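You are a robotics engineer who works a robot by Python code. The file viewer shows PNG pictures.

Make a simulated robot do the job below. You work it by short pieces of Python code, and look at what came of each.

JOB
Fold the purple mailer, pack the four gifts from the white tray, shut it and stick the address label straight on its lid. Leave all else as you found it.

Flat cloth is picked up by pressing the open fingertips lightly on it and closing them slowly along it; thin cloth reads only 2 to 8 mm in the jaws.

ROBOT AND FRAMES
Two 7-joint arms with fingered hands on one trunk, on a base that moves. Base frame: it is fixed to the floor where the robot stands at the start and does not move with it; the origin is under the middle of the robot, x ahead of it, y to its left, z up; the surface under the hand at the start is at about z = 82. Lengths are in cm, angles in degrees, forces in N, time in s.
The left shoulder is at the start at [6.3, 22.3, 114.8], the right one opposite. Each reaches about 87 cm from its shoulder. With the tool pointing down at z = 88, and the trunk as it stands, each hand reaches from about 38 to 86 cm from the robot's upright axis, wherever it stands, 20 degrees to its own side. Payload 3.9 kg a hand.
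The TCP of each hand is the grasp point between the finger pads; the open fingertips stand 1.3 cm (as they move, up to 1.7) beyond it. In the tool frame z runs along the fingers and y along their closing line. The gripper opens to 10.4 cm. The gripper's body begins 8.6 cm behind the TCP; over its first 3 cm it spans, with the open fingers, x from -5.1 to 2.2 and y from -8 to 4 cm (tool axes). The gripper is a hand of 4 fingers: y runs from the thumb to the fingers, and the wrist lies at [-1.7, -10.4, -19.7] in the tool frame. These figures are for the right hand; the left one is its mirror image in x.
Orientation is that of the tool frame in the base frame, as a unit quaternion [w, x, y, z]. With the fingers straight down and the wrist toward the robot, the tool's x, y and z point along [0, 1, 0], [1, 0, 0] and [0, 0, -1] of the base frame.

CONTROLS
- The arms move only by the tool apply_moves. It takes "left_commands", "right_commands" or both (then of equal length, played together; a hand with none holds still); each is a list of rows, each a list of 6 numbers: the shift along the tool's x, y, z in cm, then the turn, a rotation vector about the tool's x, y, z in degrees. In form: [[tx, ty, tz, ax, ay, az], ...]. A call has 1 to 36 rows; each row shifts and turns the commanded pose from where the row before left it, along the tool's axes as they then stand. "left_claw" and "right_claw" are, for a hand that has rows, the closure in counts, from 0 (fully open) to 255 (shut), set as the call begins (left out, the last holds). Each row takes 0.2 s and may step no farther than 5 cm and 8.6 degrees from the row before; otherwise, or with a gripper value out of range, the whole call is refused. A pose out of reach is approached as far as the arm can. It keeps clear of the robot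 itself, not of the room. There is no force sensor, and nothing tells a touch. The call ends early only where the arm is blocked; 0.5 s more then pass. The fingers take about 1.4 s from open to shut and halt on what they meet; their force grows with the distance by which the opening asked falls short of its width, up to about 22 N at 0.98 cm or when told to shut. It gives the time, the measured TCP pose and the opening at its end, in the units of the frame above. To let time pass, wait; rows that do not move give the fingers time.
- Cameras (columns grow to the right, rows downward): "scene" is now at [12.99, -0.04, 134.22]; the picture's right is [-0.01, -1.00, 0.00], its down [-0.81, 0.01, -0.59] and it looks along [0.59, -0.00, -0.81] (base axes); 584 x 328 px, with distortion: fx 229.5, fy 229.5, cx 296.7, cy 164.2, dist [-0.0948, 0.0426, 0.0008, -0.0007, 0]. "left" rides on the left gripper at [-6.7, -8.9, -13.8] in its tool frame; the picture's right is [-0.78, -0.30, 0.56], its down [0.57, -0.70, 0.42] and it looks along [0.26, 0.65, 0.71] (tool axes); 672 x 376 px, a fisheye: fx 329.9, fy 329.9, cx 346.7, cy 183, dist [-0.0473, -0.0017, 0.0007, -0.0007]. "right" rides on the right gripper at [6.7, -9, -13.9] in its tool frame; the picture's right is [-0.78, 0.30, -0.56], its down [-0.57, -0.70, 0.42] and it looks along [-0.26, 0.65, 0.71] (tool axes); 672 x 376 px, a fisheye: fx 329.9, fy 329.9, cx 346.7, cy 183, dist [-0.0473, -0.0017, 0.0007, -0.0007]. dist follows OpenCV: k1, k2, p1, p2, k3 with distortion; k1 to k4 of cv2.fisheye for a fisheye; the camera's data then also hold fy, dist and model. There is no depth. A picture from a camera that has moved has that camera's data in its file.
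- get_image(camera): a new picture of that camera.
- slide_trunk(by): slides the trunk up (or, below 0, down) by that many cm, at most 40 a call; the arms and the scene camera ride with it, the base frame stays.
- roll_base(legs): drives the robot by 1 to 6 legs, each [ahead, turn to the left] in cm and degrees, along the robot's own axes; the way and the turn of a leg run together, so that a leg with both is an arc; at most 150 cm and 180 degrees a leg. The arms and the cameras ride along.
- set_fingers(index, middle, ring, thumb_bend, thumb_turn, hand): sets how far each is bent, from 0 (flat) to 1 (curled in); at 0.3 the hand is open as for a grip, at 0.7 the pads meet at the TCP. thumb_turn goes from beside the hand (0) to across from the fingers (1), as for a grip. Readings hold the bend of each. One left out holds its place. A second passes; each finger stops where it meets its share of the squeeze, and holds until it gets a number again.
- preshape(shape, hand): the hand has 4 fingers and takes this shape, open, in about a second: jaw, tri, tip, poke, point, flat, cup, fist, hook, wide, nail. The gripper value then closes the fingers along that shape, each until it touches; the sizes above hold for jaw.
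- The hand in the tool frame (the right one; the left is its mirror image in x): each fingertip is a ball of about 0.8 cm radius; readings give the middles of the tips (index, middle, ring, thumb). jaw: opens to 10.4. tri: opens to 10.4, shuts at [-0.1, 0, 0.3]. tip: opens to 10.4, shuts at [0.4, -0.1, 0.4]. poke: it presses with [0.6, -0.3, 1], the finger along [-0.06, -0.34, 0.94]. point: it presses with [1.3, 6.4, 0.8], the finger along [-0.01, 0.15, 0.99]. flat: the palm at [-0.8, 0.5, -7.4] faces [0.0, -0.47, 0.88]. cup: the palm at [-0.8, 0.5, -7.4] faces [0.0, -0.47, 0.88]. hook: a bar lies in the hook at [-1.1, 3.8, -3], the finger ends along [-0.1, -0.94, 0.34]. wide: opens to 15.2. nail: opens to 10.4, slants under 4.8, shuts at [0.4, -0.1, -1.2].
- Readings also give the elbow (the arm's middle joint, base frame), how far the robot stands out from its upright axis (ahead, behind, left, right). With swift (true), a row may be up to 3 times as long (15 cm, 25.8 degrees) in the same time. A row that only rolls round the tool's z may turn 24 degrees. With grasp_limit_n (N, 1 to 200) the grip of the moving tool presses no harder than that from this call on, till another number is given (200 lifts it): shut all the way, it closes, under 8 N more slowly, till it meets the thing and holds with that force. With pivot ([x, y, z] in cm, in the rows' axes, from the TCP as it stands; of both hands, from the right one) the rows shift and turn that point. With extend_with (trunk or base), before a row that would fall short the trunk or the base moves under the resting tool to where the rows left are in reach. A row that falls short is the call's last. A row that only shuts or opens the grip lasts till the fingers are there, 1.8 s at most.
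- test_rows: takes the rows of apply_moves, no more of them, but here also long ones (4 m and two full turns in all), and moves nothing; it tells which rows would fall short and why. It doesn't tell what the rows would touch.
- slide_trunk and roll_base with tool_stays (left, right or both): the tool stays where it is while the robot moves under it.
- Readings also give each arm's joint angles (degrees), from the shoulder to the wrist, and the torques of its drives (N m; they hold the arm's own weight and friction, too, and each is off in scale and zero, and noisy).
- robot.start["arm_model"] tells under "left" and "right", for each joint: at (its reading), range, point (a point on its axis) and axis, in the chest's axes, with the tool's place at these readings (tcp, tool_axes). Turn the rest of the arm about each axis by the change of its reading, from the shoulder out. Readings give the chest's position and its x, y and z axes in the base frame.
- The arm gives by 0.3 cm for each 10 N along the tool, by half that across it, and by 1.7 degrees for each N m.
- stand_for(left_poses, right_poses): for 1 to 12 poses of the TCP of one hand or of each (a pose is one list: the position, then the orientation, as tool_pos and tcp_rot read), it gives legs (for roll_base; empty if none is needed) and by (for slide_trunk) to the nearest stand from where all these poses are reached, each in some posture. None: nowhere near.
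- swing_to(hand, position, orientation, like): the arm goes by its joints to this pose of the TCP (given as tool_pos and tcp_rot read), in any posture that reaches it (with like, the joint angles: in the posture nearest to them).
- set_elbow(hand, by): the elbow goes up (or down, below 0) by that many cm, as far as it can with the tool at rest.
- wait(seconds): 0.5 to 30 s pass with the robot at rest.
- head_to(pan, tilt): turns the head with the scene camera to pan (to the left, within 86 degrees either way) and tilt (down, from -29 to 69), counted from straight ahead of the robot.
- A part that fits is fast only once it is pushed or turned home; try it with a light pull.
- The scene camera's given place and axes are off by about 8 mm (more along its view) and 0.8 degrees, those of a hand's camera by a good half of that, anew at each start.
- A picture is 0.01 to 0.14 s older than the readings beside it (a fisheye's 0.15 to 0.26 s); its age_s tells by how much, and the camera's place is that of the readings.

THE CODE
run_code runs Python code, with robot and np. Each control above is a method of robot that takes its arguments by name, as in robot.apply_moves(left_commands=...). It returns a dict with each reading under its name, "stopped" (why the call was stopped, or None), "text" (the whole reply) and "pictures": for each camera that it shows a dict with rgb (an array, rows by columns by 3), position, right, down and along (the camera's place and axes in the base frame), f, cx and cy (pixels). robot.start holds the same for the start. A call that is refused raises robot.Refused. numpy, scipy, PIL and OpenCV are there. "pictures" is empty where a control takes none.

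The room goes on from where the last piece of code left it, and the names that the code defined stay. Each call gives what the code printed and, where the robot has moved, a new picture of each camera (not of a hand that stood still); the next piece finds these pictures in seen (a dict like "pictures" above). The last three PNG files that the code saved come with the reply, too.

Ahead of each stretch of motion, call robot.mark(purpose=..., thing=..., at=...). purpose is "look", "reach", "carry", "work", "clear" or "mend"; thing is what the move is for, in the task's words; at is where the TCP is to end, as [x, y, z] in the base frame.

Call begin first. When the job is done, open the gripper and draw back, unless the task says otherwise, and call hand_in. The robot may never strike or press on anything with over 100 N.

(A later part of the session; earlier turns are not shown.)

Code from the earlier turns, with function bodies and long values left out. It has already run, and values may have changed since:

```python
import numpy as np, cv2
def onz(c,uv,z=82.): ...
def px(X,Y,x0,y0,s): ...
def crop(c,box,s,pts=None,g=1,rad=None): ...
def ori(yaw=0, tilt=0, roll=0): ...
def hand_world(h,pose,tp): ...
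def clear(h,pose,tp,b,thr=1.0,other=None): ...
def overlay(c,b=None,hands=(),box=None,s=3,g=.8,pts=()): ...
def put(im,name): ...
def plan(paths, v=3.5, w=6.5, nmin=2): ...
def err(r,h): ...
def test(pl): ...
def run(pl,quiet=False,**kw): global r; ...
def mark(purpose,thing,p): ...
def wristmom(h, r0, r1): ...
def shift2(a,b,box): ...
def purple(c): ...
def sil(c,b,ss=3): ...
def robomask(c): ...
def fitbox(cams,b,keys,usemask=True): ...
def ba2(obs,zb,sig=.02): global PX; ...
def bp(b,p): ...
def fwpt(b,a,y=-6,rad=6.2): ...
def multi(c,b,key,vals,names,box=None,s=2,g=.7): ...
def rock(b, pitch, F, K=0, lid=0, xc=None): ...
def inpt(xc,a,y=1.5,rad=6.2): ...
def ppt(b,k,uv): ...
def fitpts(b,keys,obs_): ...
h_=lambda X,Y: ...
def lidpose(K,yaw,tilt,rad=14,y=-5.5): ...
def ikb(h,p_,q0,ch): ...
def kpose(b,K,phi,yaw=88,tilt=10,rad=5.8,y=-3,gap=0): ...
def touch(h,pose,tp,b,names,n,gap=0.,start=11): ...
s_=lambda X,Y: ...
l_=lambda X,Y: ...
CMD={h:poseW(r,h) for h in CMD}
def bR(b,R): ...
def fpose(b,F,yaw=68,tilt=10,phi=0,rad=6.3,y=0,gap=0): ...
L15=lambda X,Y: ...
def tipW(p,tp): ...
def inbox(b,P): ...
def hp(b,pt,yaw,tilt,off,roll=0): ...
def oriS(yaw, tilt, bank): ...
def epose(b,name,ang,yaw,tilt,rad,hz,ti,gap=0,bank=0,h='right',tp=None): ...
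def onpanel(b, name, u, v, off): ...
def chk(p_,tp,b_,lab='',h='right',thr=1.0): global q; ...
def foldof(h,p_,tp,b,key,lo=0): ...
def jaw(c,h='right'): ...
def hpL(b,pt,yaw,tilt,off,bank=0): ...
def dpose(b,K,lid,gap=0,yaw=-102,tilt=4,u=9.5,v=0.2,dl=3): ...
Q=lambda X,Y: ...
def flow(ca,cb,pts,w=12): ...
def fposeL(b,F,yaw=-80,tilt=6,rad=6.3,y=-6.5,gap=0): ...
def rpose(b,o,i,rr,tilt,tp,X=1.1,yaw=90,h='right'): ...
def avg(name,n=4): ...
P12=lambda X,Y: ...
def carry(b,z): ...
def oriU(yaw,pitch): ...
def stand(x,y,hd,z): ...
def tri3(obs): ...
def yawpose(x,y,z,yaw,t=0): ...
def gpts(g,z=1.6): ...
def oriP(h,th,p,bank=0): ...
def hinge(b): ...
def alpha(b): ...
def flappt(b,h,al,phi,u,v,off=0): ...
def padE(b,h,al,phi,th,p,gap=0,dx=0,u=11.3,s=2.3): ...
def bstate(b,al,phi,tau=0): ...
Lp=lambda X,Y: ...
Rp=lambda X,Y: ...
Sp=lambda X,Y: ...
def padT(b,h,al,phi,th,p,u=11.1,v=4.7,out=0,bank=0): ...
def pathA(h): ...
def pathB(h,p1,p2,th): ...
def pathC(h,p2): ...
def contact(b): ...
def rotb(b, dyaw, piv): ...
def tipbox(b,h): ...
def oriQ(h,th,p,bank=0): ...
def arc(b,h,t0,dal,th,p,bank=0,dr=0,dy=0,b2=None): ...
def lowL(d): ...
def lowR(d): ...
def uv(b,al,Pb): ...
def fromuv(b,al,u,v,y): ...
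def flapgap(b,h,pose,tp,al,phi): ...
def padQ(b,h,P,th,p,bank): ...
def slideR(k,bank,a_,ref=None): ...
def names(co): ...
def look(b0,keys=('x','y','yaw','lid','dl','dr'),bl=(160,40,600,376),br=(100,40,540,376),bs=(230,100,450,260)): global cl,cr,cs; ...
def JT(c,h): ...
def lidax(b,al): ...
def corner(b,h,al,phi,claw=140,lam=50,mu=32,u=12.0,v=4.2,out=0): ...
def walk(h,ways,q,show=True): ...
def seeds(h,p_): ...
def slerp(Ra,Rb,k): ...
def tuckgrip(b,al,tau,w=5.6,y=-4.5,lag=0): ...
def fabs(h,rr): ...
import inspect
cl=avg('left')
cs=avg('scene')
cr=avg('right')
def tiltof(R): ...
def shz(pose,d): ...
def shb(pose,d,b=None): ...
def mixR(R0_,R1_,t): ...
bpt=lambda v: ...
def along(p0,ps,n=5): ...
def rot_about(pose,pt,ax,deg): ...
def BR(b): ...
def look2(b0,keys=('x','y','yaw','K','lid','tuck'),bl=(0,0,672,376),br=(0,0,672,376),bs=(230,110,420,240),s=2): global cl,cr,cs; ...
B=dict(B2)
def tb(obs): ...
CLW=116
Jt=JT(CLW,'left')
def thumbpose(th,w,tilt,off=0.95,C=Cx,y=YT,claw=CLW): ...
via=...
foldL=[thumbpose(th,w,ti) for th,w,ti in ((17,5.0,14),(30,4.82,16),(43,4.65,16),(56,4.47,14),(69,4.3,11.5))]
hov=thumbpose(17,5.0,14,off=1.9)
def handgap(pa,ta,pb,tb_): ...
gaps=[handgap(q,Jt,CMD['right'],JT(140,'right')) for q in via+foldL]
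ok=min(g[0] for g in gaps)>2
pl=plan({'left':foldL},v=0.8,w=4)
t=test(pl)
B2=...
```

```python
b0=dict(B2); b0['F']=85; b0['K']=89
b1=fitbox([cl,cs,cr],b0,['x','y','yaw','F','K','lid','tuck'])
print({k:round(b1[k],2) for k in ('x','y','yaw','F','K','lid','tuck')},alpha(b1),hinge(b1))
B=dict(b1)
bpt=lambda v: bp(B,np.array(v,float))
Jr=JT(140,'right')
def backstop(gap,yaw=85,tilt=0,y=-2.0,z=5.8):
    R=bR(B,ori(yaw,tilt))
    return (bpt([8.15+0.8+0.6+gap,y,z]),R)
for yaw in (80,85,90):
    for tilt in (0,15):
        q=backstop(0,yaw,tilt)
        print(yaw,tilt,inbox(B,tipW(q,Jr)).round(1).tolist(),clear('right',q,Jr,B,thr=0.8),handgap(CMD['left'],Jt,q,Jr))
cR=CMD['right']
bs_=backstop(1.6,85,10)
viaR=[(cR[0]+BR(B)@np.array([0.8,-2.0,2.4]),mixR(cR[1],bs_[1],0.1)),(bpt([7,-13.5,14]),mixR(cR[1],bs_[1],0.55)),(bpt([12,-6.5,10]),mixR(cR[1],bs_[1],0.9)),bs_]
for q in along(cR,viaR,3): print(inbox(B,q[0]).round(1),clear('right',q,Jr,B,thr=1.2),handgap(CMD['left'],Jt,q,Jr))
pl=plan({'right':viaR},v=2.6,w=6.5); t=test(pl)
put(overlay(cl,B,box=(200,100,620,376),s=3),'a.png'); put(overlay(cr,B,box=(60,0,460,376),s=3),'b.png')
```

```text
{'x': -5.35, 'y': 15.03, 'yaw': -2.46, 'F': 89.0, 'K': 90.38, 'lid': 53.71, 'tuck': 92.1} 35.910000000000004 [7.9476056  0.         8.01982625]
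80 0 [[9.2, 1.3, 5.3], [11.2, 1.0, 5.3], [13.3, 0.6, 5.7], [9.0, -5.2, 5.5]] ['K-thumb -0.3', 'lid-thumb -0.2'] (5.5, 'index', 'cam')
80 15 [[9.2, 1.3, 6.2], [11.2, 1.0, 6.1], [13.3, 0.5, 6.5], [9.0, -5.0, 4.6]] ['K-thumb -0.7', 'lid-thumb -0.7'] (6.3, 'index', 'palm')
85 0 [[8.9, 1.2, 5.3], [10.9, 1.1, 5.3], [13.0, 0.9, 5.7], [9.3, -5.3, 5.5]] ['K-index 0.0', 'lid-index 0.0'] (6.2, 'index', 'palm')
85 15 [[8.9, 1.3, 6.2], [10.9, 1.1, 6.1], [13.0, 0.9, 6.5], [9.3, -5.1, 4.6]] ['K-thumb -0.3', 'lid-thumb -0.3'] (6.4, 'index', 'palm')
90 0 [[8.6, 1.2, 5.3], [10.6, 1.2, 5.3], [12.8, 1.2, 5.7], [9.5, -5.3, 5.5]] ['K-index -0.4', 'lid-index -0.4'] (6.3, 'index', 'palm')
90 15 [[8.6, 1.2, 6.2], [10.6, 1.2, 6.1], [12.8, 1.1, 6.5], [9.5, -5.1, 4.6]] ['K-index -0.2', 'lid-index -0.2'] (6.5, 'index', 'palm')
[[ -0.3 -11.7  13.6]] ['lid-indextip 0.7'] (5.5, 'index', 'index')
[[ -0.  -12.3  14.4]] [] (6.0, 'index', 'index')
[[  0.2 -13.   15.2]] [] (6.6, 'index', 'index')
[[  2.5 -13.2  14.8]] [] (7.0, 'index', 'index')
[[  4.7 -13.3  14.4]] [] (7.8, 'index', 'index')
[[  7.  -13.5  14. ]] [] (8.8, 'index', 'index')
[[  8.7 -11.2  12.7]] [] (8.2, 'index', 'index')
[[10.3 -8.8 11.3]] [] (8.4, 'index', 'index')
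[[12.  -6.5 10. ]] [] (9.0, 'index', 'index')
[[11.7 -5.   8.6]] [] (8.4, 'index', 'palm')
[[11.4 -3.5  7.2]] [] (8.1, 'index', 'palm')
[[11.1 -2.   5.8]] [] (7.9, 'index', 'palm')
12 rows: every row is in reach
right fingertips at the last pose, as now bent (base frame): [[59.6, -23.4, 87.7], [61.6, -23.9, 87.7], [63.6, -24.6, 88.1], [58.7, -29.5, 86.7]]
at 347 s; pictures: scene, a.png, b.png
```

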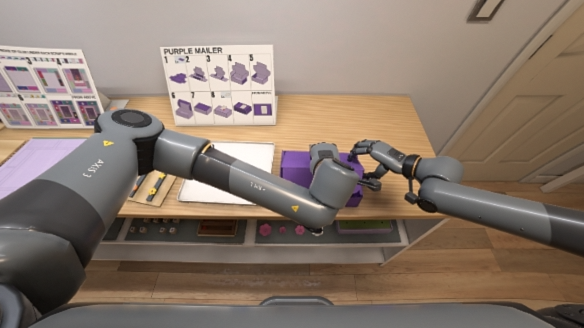

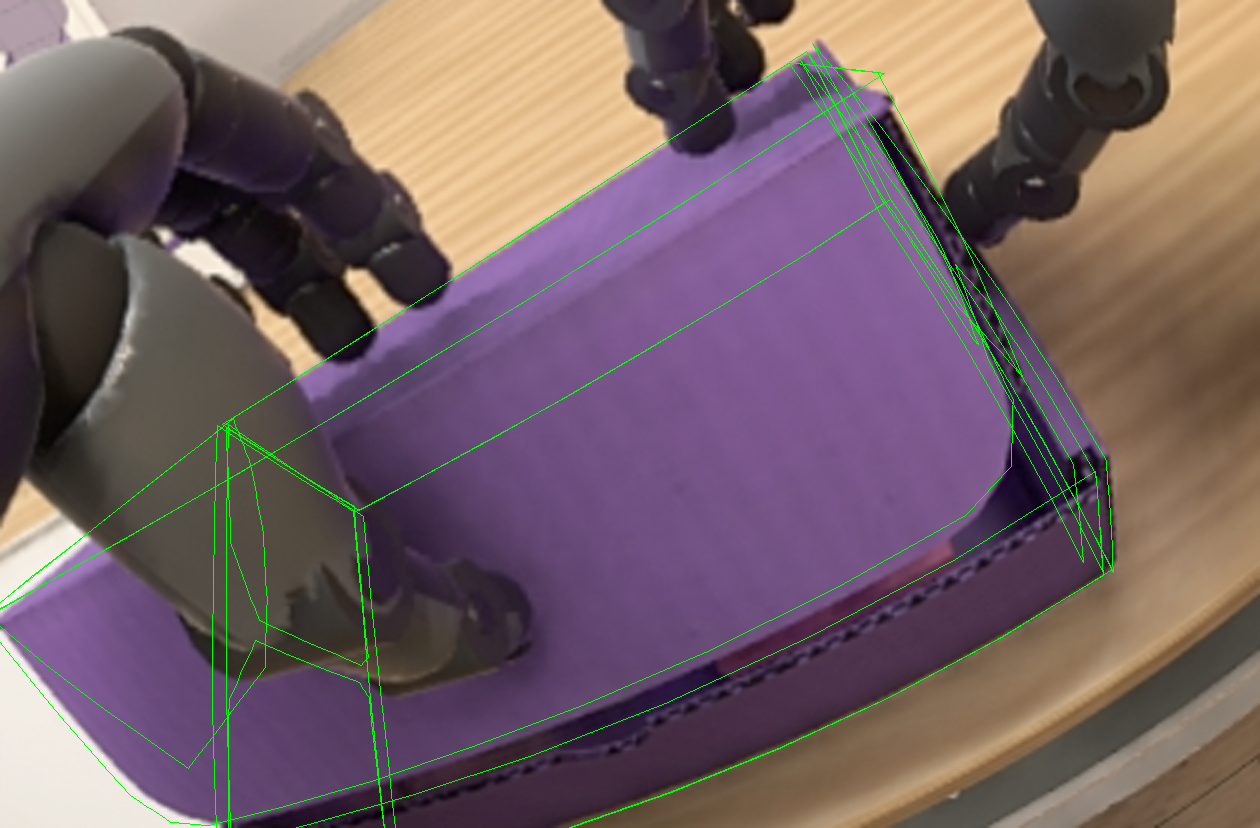

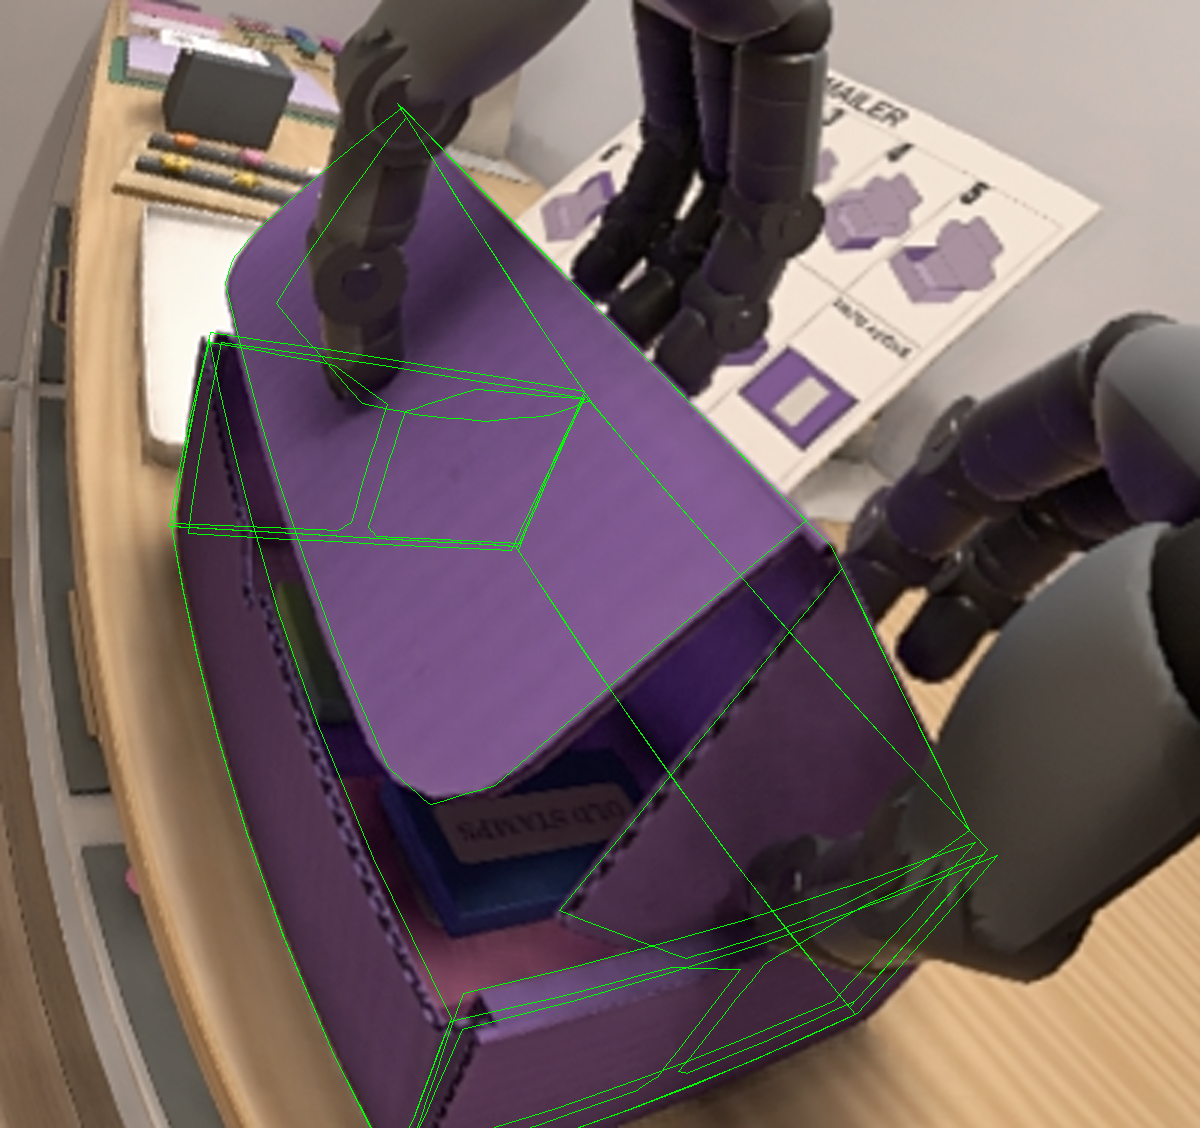

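```python
B['F']=86; B['yaw']=-2.0
cL=CMD['left']; Yb=BR(B)[:,1]
th_=tipW(cL,Jt)[3]
q1=rot_about(cL,th_,Yb,5.0)
q1=(q1[0],bR(B,ori(0,6.5))); q1=(th_-q1[1]@Jt[3],q1[1])
T=inbox(B,tipW(q1,Jt)); print(T.round(1).tolist(),np.array(uv(B,alpha(B),T)).round(2).tolist())
bs_=backstop(1.7,86,5); viaR[-1]=bs_
pl=plan({'left':[q1]*5,'right':[cR]+viaR},v=2.6,w=6.5); t=test(pl)
if 'every row is in reach' in t:
    mark('reach','back wall of the purple mailer',bs_[0])
    run(pl)
    B2=look2(B,br=(0,0,672,376),bl=(200,100,620,376),s=2.4)
```

```text
[[-0.1, -2.4, 14.5], [0.0, -0.4, 14.4], [-0.0, 1.8, 14.8], [-7.4, -1.5, 13.8]] [[10.26, -0.53], [10.18, -0.52], [10.45, -0.82], [15.83, 4.36]]
13 rows: every row is in reach
left fingertips at the last pose, as now bent (base frame): [[48.6, -24.4, 96.6], [49.1, -22.3, 96.7], [49.5, -20.2, 97.0], [41.7, -21.7, 95.9]]
right fingertips at the last pose, as now bent (base frame): [[59.7, -23.3, 87.4], [61.7, -23.8, 87.4], [63.7, -24.4, 87.8], [58.9, -29.5, 87.0]]
left tcp [-9.07 13.61 14.65] err [ 0.07 -0.08  0.13] [-0.3 -0.2 -0. ] w 5.63 bend [0.48, 0.48, 0.48, 0.49, 1.0]
   tips [[-5.48, 12.5, 14.64], [-5.41, 14.57, 14.64], [-5.41, 16.78, 15.07], [-12.71, 13.8, 13.92]]
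   q [71.5, 29.2, -96.4, 114.0, 22.5, -84.6, 111.7] tq [14.05, 4.63, 7.68, 1.3, -1.2, -0.41, 0.12] elb [-20.  50.  41.]
right tcp [ 5.54 12.33  5.5 ] err [-0.28 -0.3  -0.3 ] [-0.1  0.1 -0.2] w 4.68 bend [0.52, 0.52, 0.52, 0.52, 1.0]
   tips [[4.83, 15.58, 5.4], [6.95, 15.27, 5.29], [9.05, 15.01, 5.78], [5.08, 9.21, 5.02]]
   q [75.7, 37.8, -122.3, 53.9, 4.6, 43.2, 68.3] tq [19.81, 7.81, 7.59, -3.86, 0.88, 0.3, 0.1] elb [-21. -10.  43.]
{'x': -4.79, 'y': 14.42, 'yaw': -3.24, 'K': 89.37, 'lid': 58.34, 'tuck': 71.39} alpha 32.3 hinge [8.09 0.   8.02]
left [[-0.6, -2.0, 14.6], [-0.6, 0.1, 14.6], [-0.8, 2.3, 15.1], [-7.9, -1.1, 13.9]] [[10.9, -1.0], [10.9, -0.9], [11.2, -1.2], [16.6, 3.5]]
right [[9.5, 1.7, 5.4], [11.7, 1.5, 5.3], [13.8, 1.4, 5.8], [10.1, -4.6, 5.0]] [[-2.6, 1.4], [-4.5, 0.4], [-6.0, -1.2], [-3.3, 1.4]]
at 351 s; pictures: scene, right, left, a.png, b.png, c.png
```

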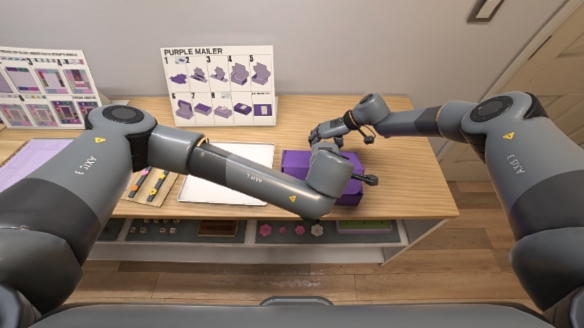

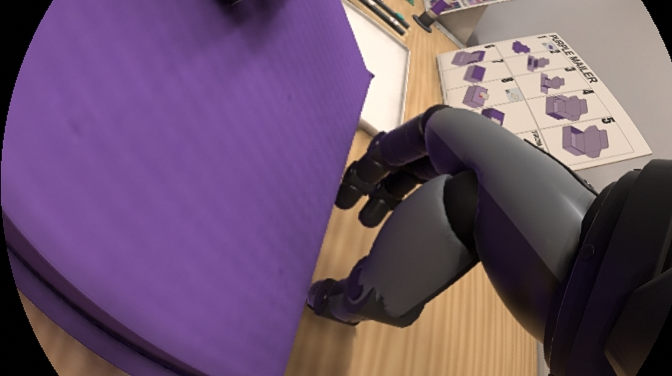

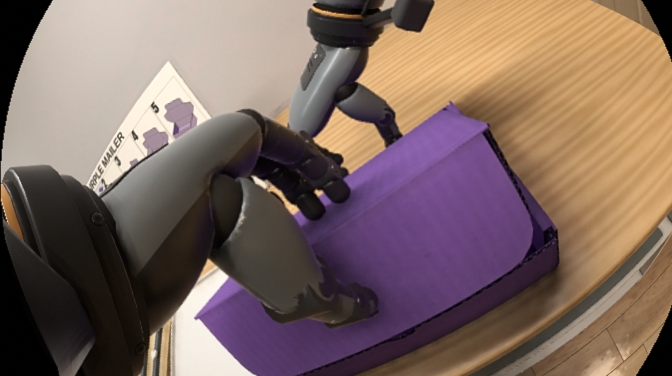

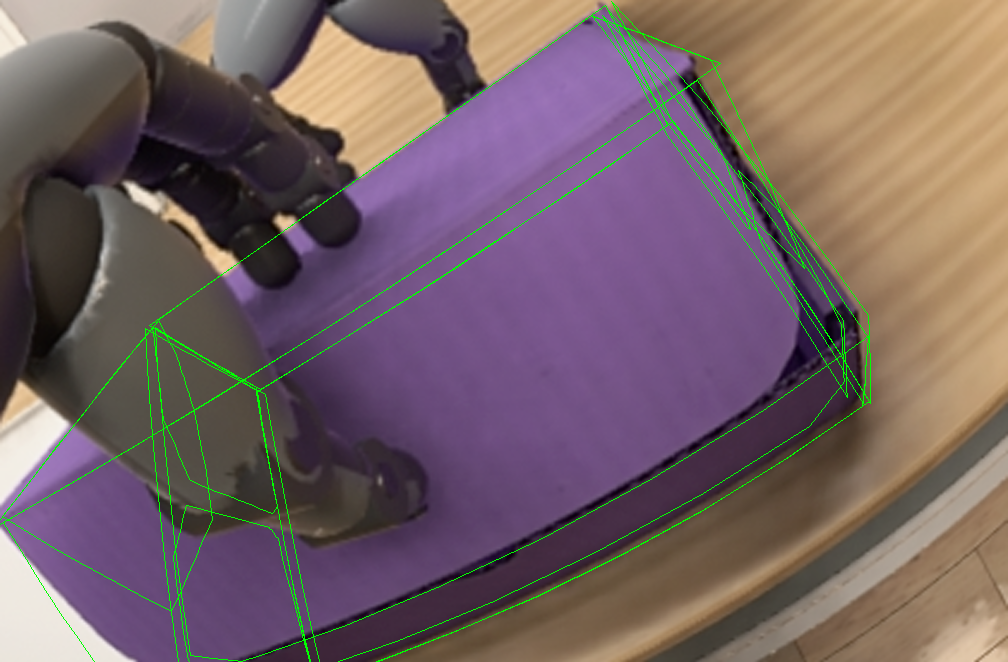

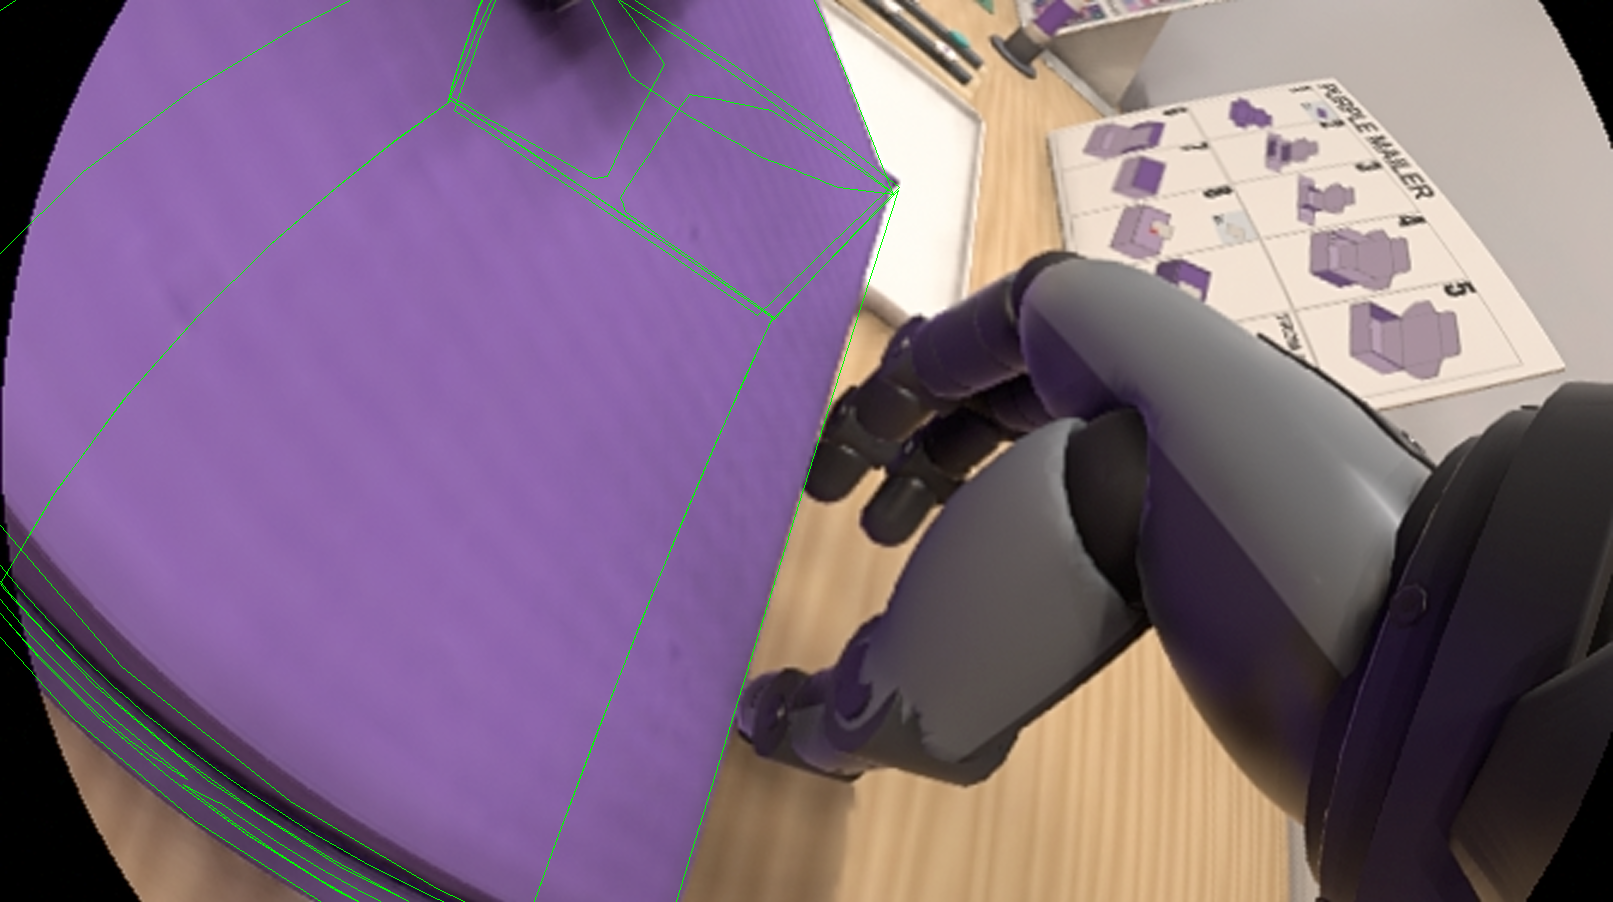

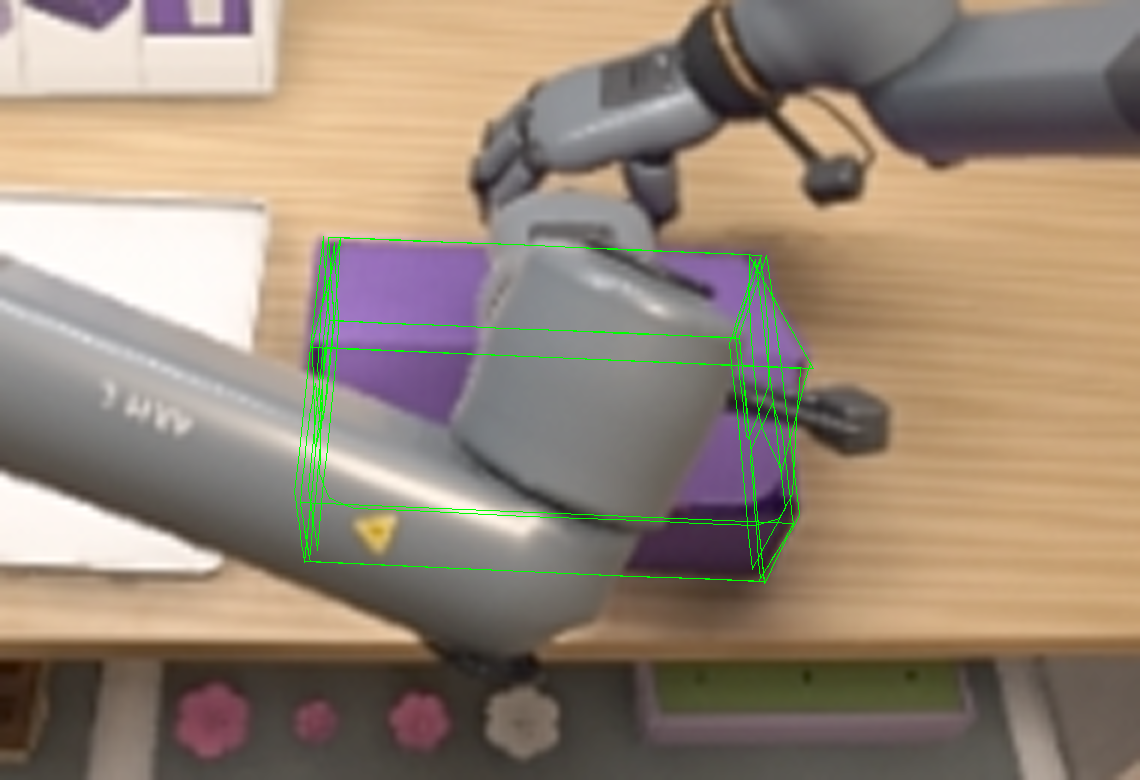

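```python
put(crop(cl,(420,80,600,300),6,g=0.65),'a.png'); put(crop(cs,(320,140,380,215),16,g=0.65),'b.png'); put(crop(cs,(270,140,330,215),16,g=0.65),'c.png')
```

```text
at 351 s; pictures: a.png, b.png, c.png
```

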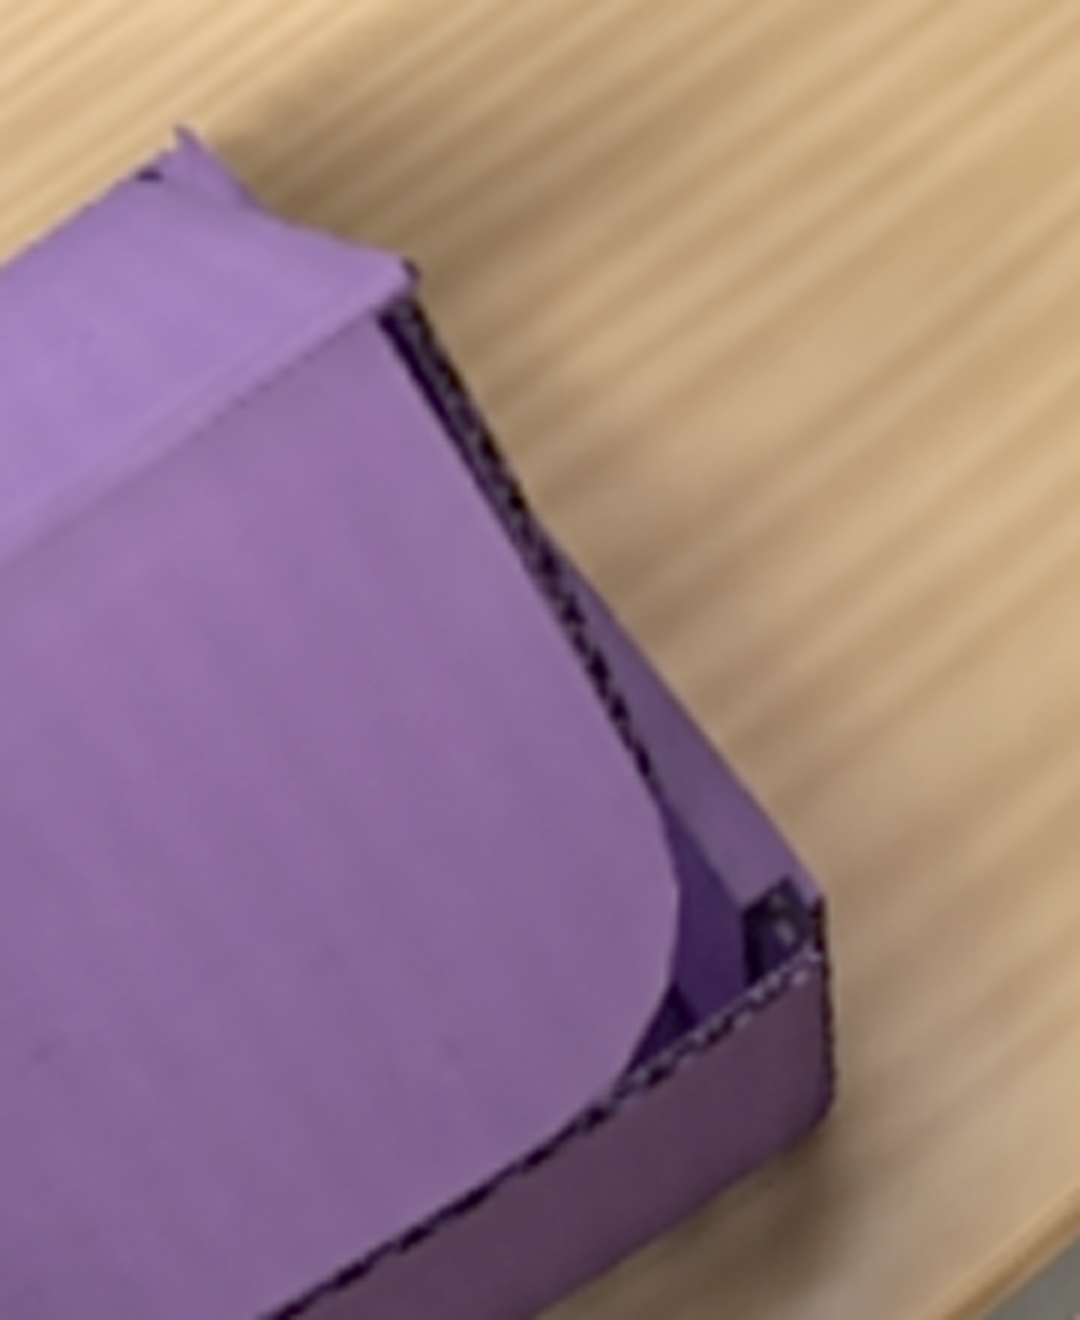

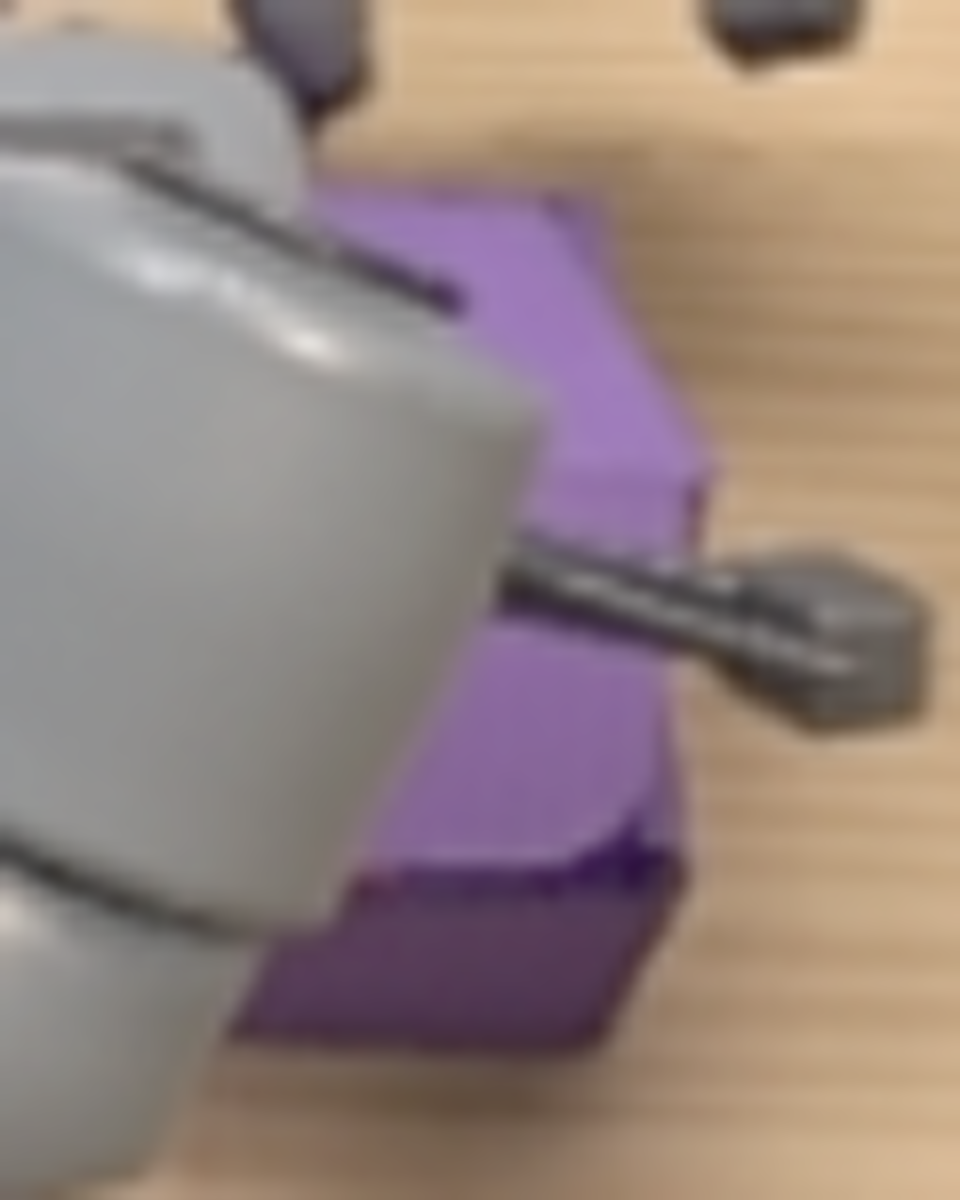

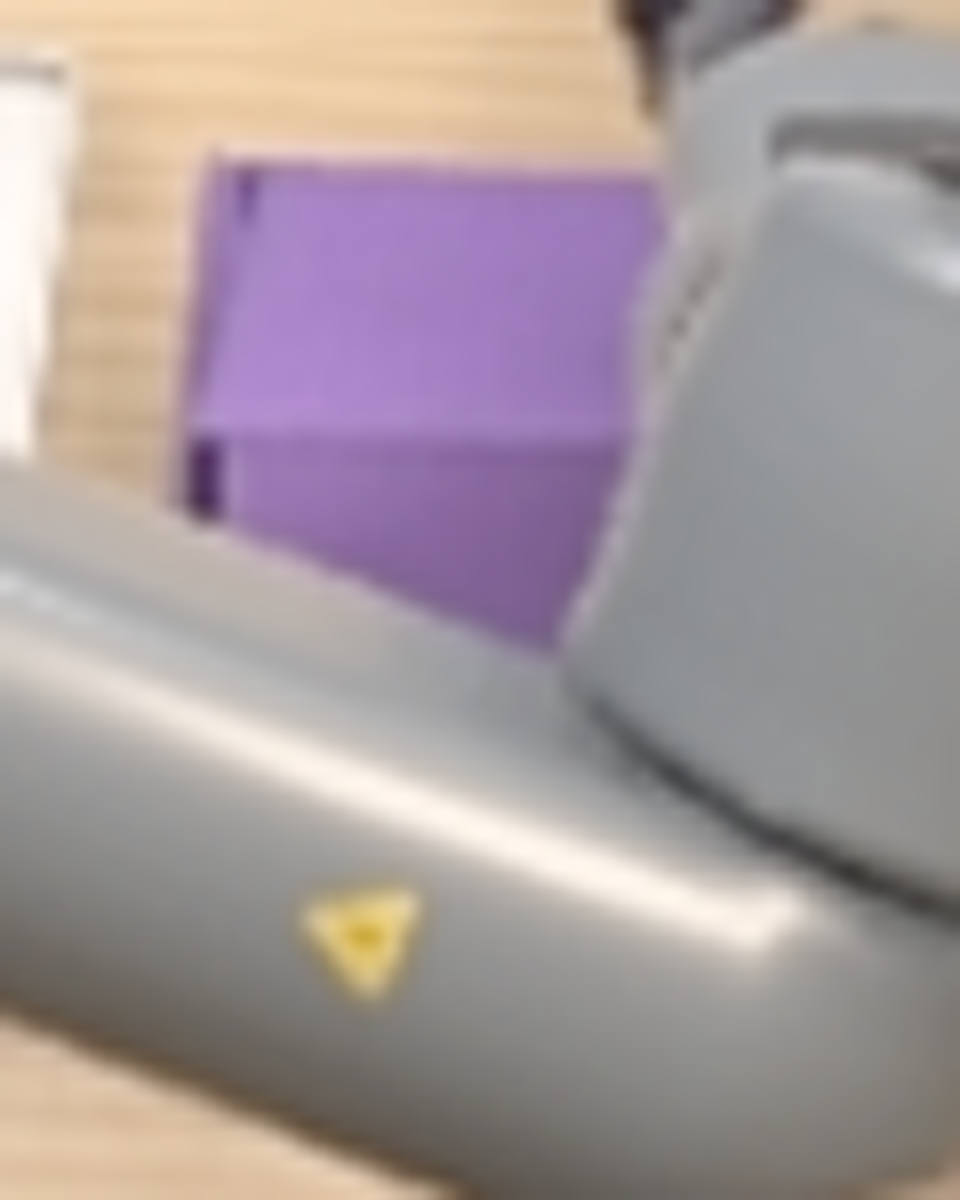

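```python
L6=lambda x,y:(420+x/6-0.5,80+y/6-0.5); S16=lambda x,y:(320+x/16-0.5,140+y/16-0.5); S16l=lambda x,y:(270+x/16-0.5,140+y/16-0.5)
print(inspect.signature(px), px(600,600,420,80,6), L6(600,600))
def ow(c,p,z): return np.array(onz(c,p,z)).ravel().round(2)
print('back right top', ow(cl,L6(182,128),8.1), ow(cs,S16(603,203),8.1))
print('back left top', ow(cs,S16l(212,160),8.1), ow(cr,(899/2.4-.5,185/2.4-.5),8.1))
print('front right top', ow(cl,L6(820,958),7.9), ow(cs,S16(688,885),7.9))
print('front right bottom', ow(cl,L6(828,1118),0.05), ow(cs,S16(592,1055),0.05))
print('front bottom pt', ow(cl,L6(540,1318),0.05), ow(cs,S16(230,1040),0.05))
print('front top pt', ow(cl,L6(275,1318),7.9))
for z in (15.5,16,16.5): print(z,'crease right', ow(cl,L6(412,275),z), ow(cs,S16(712,470),z),'left',ow(cs,S16l(190,425),z),ow(cl,(193.5,318),z))
for z in (9.5,10,10.5,11): print(z,'tuck edge', ow(cl,L6(590,1100),z), ow(cl,L6(262,1316),z), ow(cs,S16(480,868),z))
```

```text
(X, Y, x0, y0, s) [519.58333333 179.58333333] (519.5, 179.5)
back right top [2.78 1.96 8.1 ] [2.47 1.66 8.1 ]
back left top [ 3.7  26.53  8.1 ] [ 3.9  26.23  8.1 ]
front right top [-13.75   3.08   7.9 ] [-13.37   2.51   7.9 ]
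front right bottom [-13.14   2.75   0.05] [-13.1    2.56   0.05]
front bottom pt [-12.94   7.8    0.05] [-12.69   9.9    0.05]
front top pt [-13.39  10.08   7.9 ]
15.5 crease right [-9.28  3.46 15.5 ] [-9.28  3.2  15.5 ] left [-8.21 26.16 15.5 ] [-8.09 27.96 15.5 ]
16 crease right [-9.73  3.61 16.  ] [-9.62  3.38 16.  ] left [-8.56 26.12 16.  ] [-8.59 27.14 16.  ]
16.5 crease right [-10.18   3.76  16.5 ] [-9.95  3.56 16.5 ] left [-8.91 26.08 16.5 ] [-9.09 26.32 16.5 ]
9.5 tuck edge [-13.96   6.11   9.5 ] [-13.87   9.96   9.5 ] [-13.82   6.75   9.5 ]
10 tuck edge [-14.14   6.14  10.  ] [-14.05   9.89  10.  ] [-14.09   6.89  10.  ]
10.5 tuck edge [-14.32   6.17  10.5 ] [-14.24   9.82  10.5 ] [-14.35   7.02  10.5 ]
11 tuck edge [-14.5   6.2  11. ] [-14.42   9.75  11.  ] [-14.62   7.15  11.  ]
at 351 s; pictures: none, as the robot has not moved
```

```python
B.update(x=-4.5,y=14.5,yaw=-2.8,F=85,K=92.5,lid=180-92.5-34,tuck=91)
bpt=lambda v: bp(B,np.array(v,float))
print(hinge(B),bp(B,hinge(B)))
cL=CMD['left']; cR=CMD['right']
T0=tipW(cL,Jt); Tb=inbox(B,T0); print(Tb.round(2))
CL2=140; J2=JT(CL2,'left')
thumb=Tb[3]+np.array([1.12,0,-0.55]); fing=Tb[:2].mean(0)
v_=fing-thumb; print('D',np.hypot(v_[0],v_[2]),'have',J2[:2,1].mean()-J2[3,1])
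ti=np.degrees(np.arctan2(v_[2],v_[0]))+np.degrees(np.arctan2(J2[:2,2].mean()-J2[3,2],J2[:2,1].mean()-J2[3,1]))
R=bR(B,ori(0,ti)); q2=(bpt(thumb)-R@J2[3],R)
print(ti,inbox(B,tipW(q2,J2)).round(2))
r2=(cR[0]+BR(B)@np.array([-0.5,0,0.3]),bR(B,ori(85,3)))
print(inbox(B,tipW(r2,Jr)).round(2),clear('right',r2,Jr,B,thr=1.0))
pl=plan({'left':[q2],'right':[r2]},v=0.4,w=3,nmin=3); t=test(pl)
if 'every row is in reach' in t:
    mark('work','tuck flap of the purple mailer',q2[0])
    run(pl,left_claw=CL2,grasp_limit_n=22)
    cl=avg('left'); cs=avg('scene'); cr=avg('right')
    put(crop(cl,(420,80,600,300),6,g=0.65),'a.png'); put(crop(cs,(320,140,380,215),16,g=0.65),'b.png')
```

```text
[7.65540684 0.         8.01248095] [ 3.14626734 14.12603514  8.01248095]
[[-0.89 -1.95 14.46]
 [-0.86  0.12 14.41]
 [-0.94  2.29 14.81]
 [-8.28 -1.08 13.78]]
D 6.40279985891058 have 6.471107266435986
12.388098982689497 [[-0.83 -2.01 14.47]
 [-0.78  0.02 14.43]
 [-0.87  2.14 14.82]
 [-7.16 -1.08 13.23]]
[[ 9.26  1.91  5.78]
 [11.28  1.78  5.74]
 [13.4   1.57  6.14]
 [ 9.62 -4.59  5.59]] ['K-indextip 0.7', 'lid-thumb 0.7']
3 rows: every row is in reach
left fingertips at the last pose, as now bent (base frame): [[49.1, -24.6, 96.7], [49.6, -22.5, 96.7], [50.0, -20.4, 97.1], [42.4, -22.0, 95.2]]
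right fingertips at the last pose, as now bent (base frame): [[59.3, -23.1, 87.6], [61.3, -23.8, 87.6], [63.3, -24.4, 88.0], [58.2, -29.4, 87.4]]
left tcp [-8.66 13.68 14.48] err [-0.07  0.07  0.22] [-0.2  0.2 -0. ] w 5.04 bend [0.51, 0.5, 0.53, 0.51, 1.0]
   tips [[-5.4, 12.54, 14.79], [-5.13, 14.54, 14.79], [-5.66, 16.76, 14.97], [-11.79, 13.82, 13.49]]
   q [71.1, 28.4, -99.3, 113.2, 15.6, -85.6, 114.0] tq [14.09, 4.93, 7.7, 0.8, -1.22, -0.29, 0.07] elb [-20.  50.  40.]
right tcp [ 5.37 12.25  5.72] err [ 0.05 -0.41 -0.38] [-0.1  0.1 -0.5] w 4.67 bend [0.52, 0.52, 0.52, 0.52, 1.0]
   tips [[4.78, 15.52, 5.51], [6.88, 15.12, 5.4], [8.98, 14.81, 5.9], [4.96, 9.12, 5.22]]
   q [77.6, 39.0, -123.3, 57.5, 3.5, 39.6, 71.3] tq [20.38, 7.13, 7.68, -3.09, 0.77, 0.62, 0.17] elb [-21. -10.  44.]
at 352 s; pictures: scene, left, a.png, b.png
```

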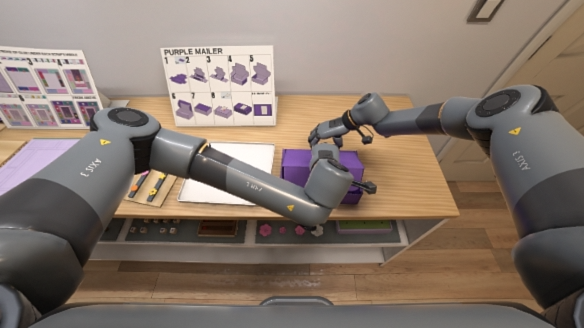

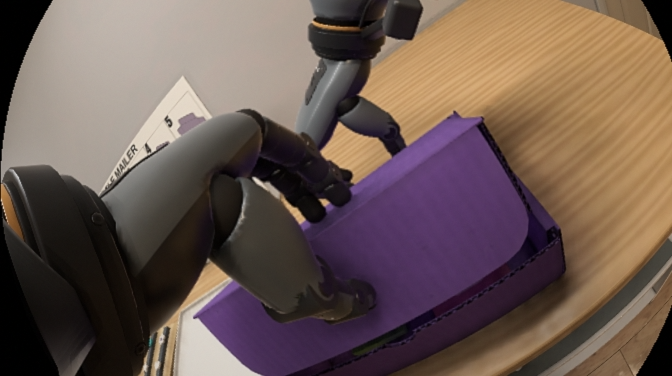

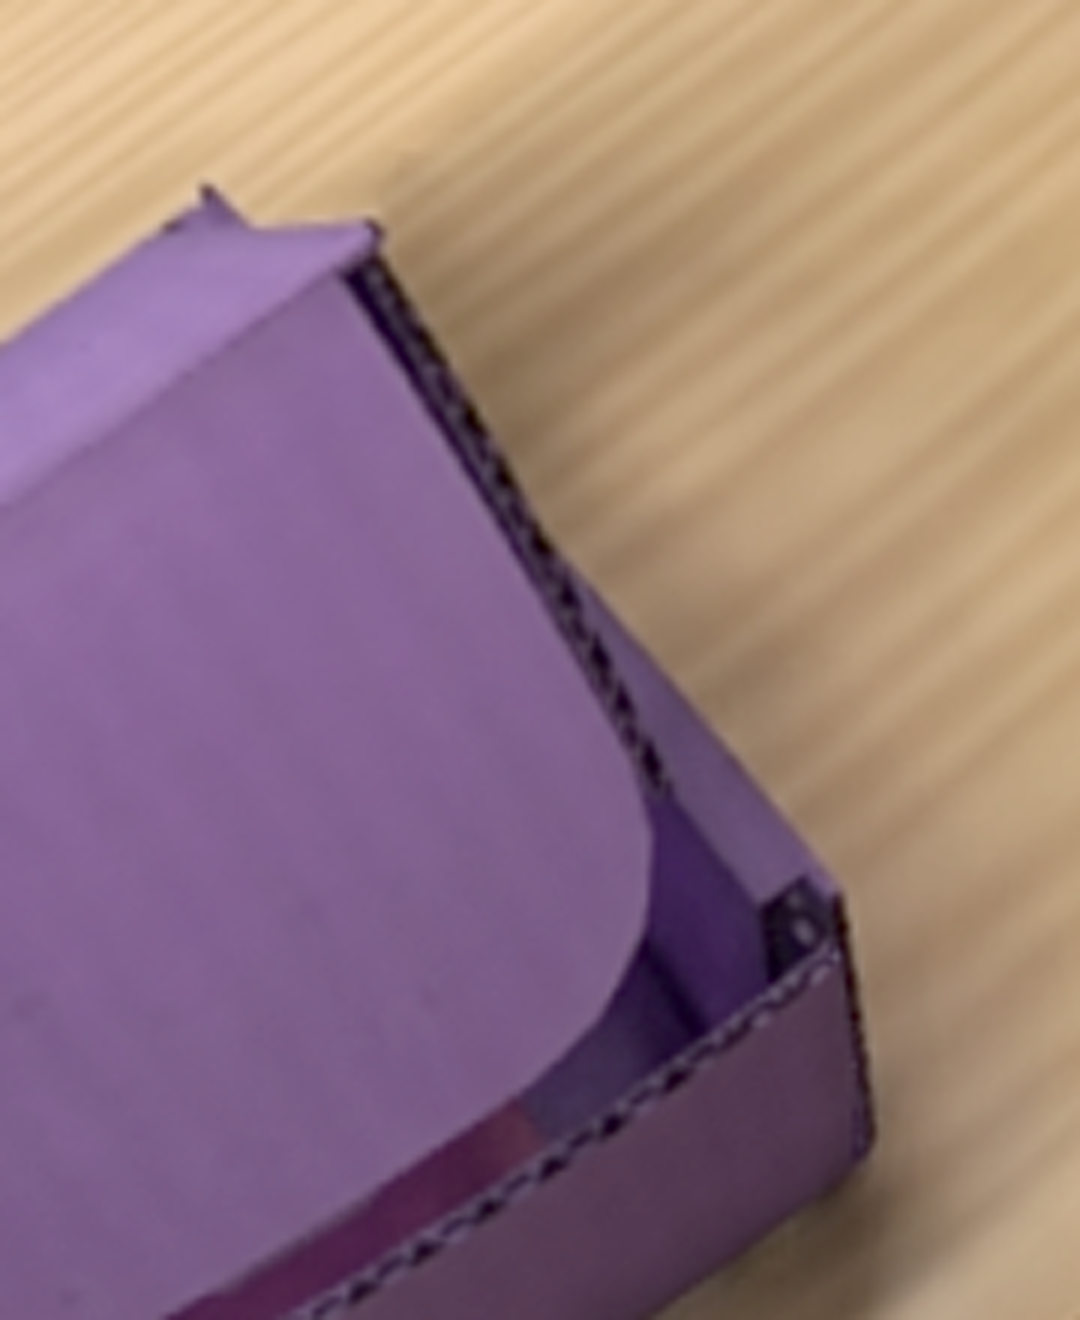

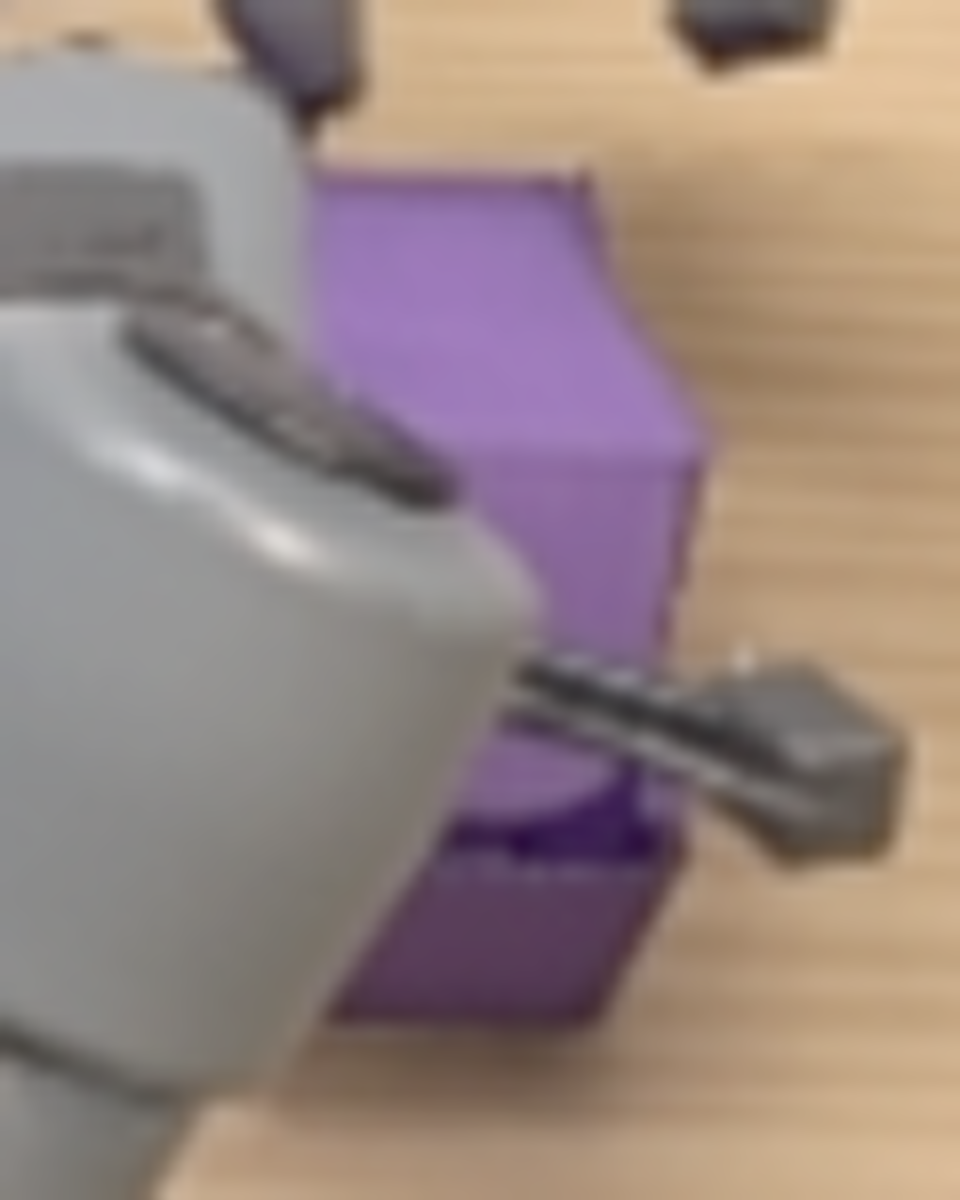

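```python
print('back right top', ow(cl,L6(207,187),8.1), ow(cs,S16(588,178),8.1))
print('front right top', ow(cl,L6(842,952),7.9), ow(cs,S16(685,862),7.9))
print('front right bottom', ow(cl,L6(872,1155),0.05), ow(cs,S16(597,1025),0.05))
print('front bottom pt', ow(cl,L6(640,1318),0.05), ow(cs,S16(330,1022),0.05))
print('front top pt', ow(cl,L6(300,1318),7.9))
for z in (15.5,16,16.5,17): print(z,'crease right', ow(cl,L6(380,232),z), ow(cs,S16(712,445),z),'left',ow(cl,(193,316),z))
for z in (9,9.5,10,10.5): print(z,'tuck edge', ow(cl,L6(515,1098),z), ow(cl,L6(168,1316),z), ow(cs,S16(480,822),z))
put(crop(cr,(0,0,672,376),2),'a.png'); put(crop(cl,(150,150,450,376),4,g=0.7),'b.png')
```

```text
back right top [3.08 1.96 8.1 ] [3.15 1.9  8.1 ]
front right top [-13.33   3.     7.9 ] [-12.88   2.51   7.9 ]
front right bottom [-12.7    2.63   0.05] [-12.43   2.38   0.05]
front bottom pt [-12.46   6.58   0.05] [-12.3    7.85   0.05]
front top pt [-12.93   9.75   7.9 ]
15.5 crease right [-8.8   3.39 15.5 ] [-8.74  3.13 15.5 ] left [-7.65 27.66 15.5 ]
16 crease right [-9.37  3.57 16.  ] [-9.08  3.31 16.  ] left [-8.27 26.76 16.  ]
16.5 crease right [-9.95  3.74 16.5 ] [-9.42  3.49 16.5 ] left [-8.9  25.85 16.5 ]
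17 crease right [-10.52   3.92  17.  ] [-9.77  3.67 17.  ] left [-9.53 24.94 17.  ]
9 tuck edge [-12.8    6.72   9.  ] [-12.59  10.77   9.  ] [-12.6    6.52   9.  ]
9.5 tuck edge [-13.05   6.74   9.5 ] [-12.85  10.68   9.5 ] [-12.87   6.65   9.5 ]
10 tuck edge [-13.3    6.76  10.  ] [-13.1   10.58  10.  ] [-13.15   6.79  10.  ]
10.5 tuck edge [-13.55   6.78  10.5 ] [-13.36  10.48  10.5 ] [-13.42   6.92  10.5 ]
at 352 s; pictures: a.png, b.png
```

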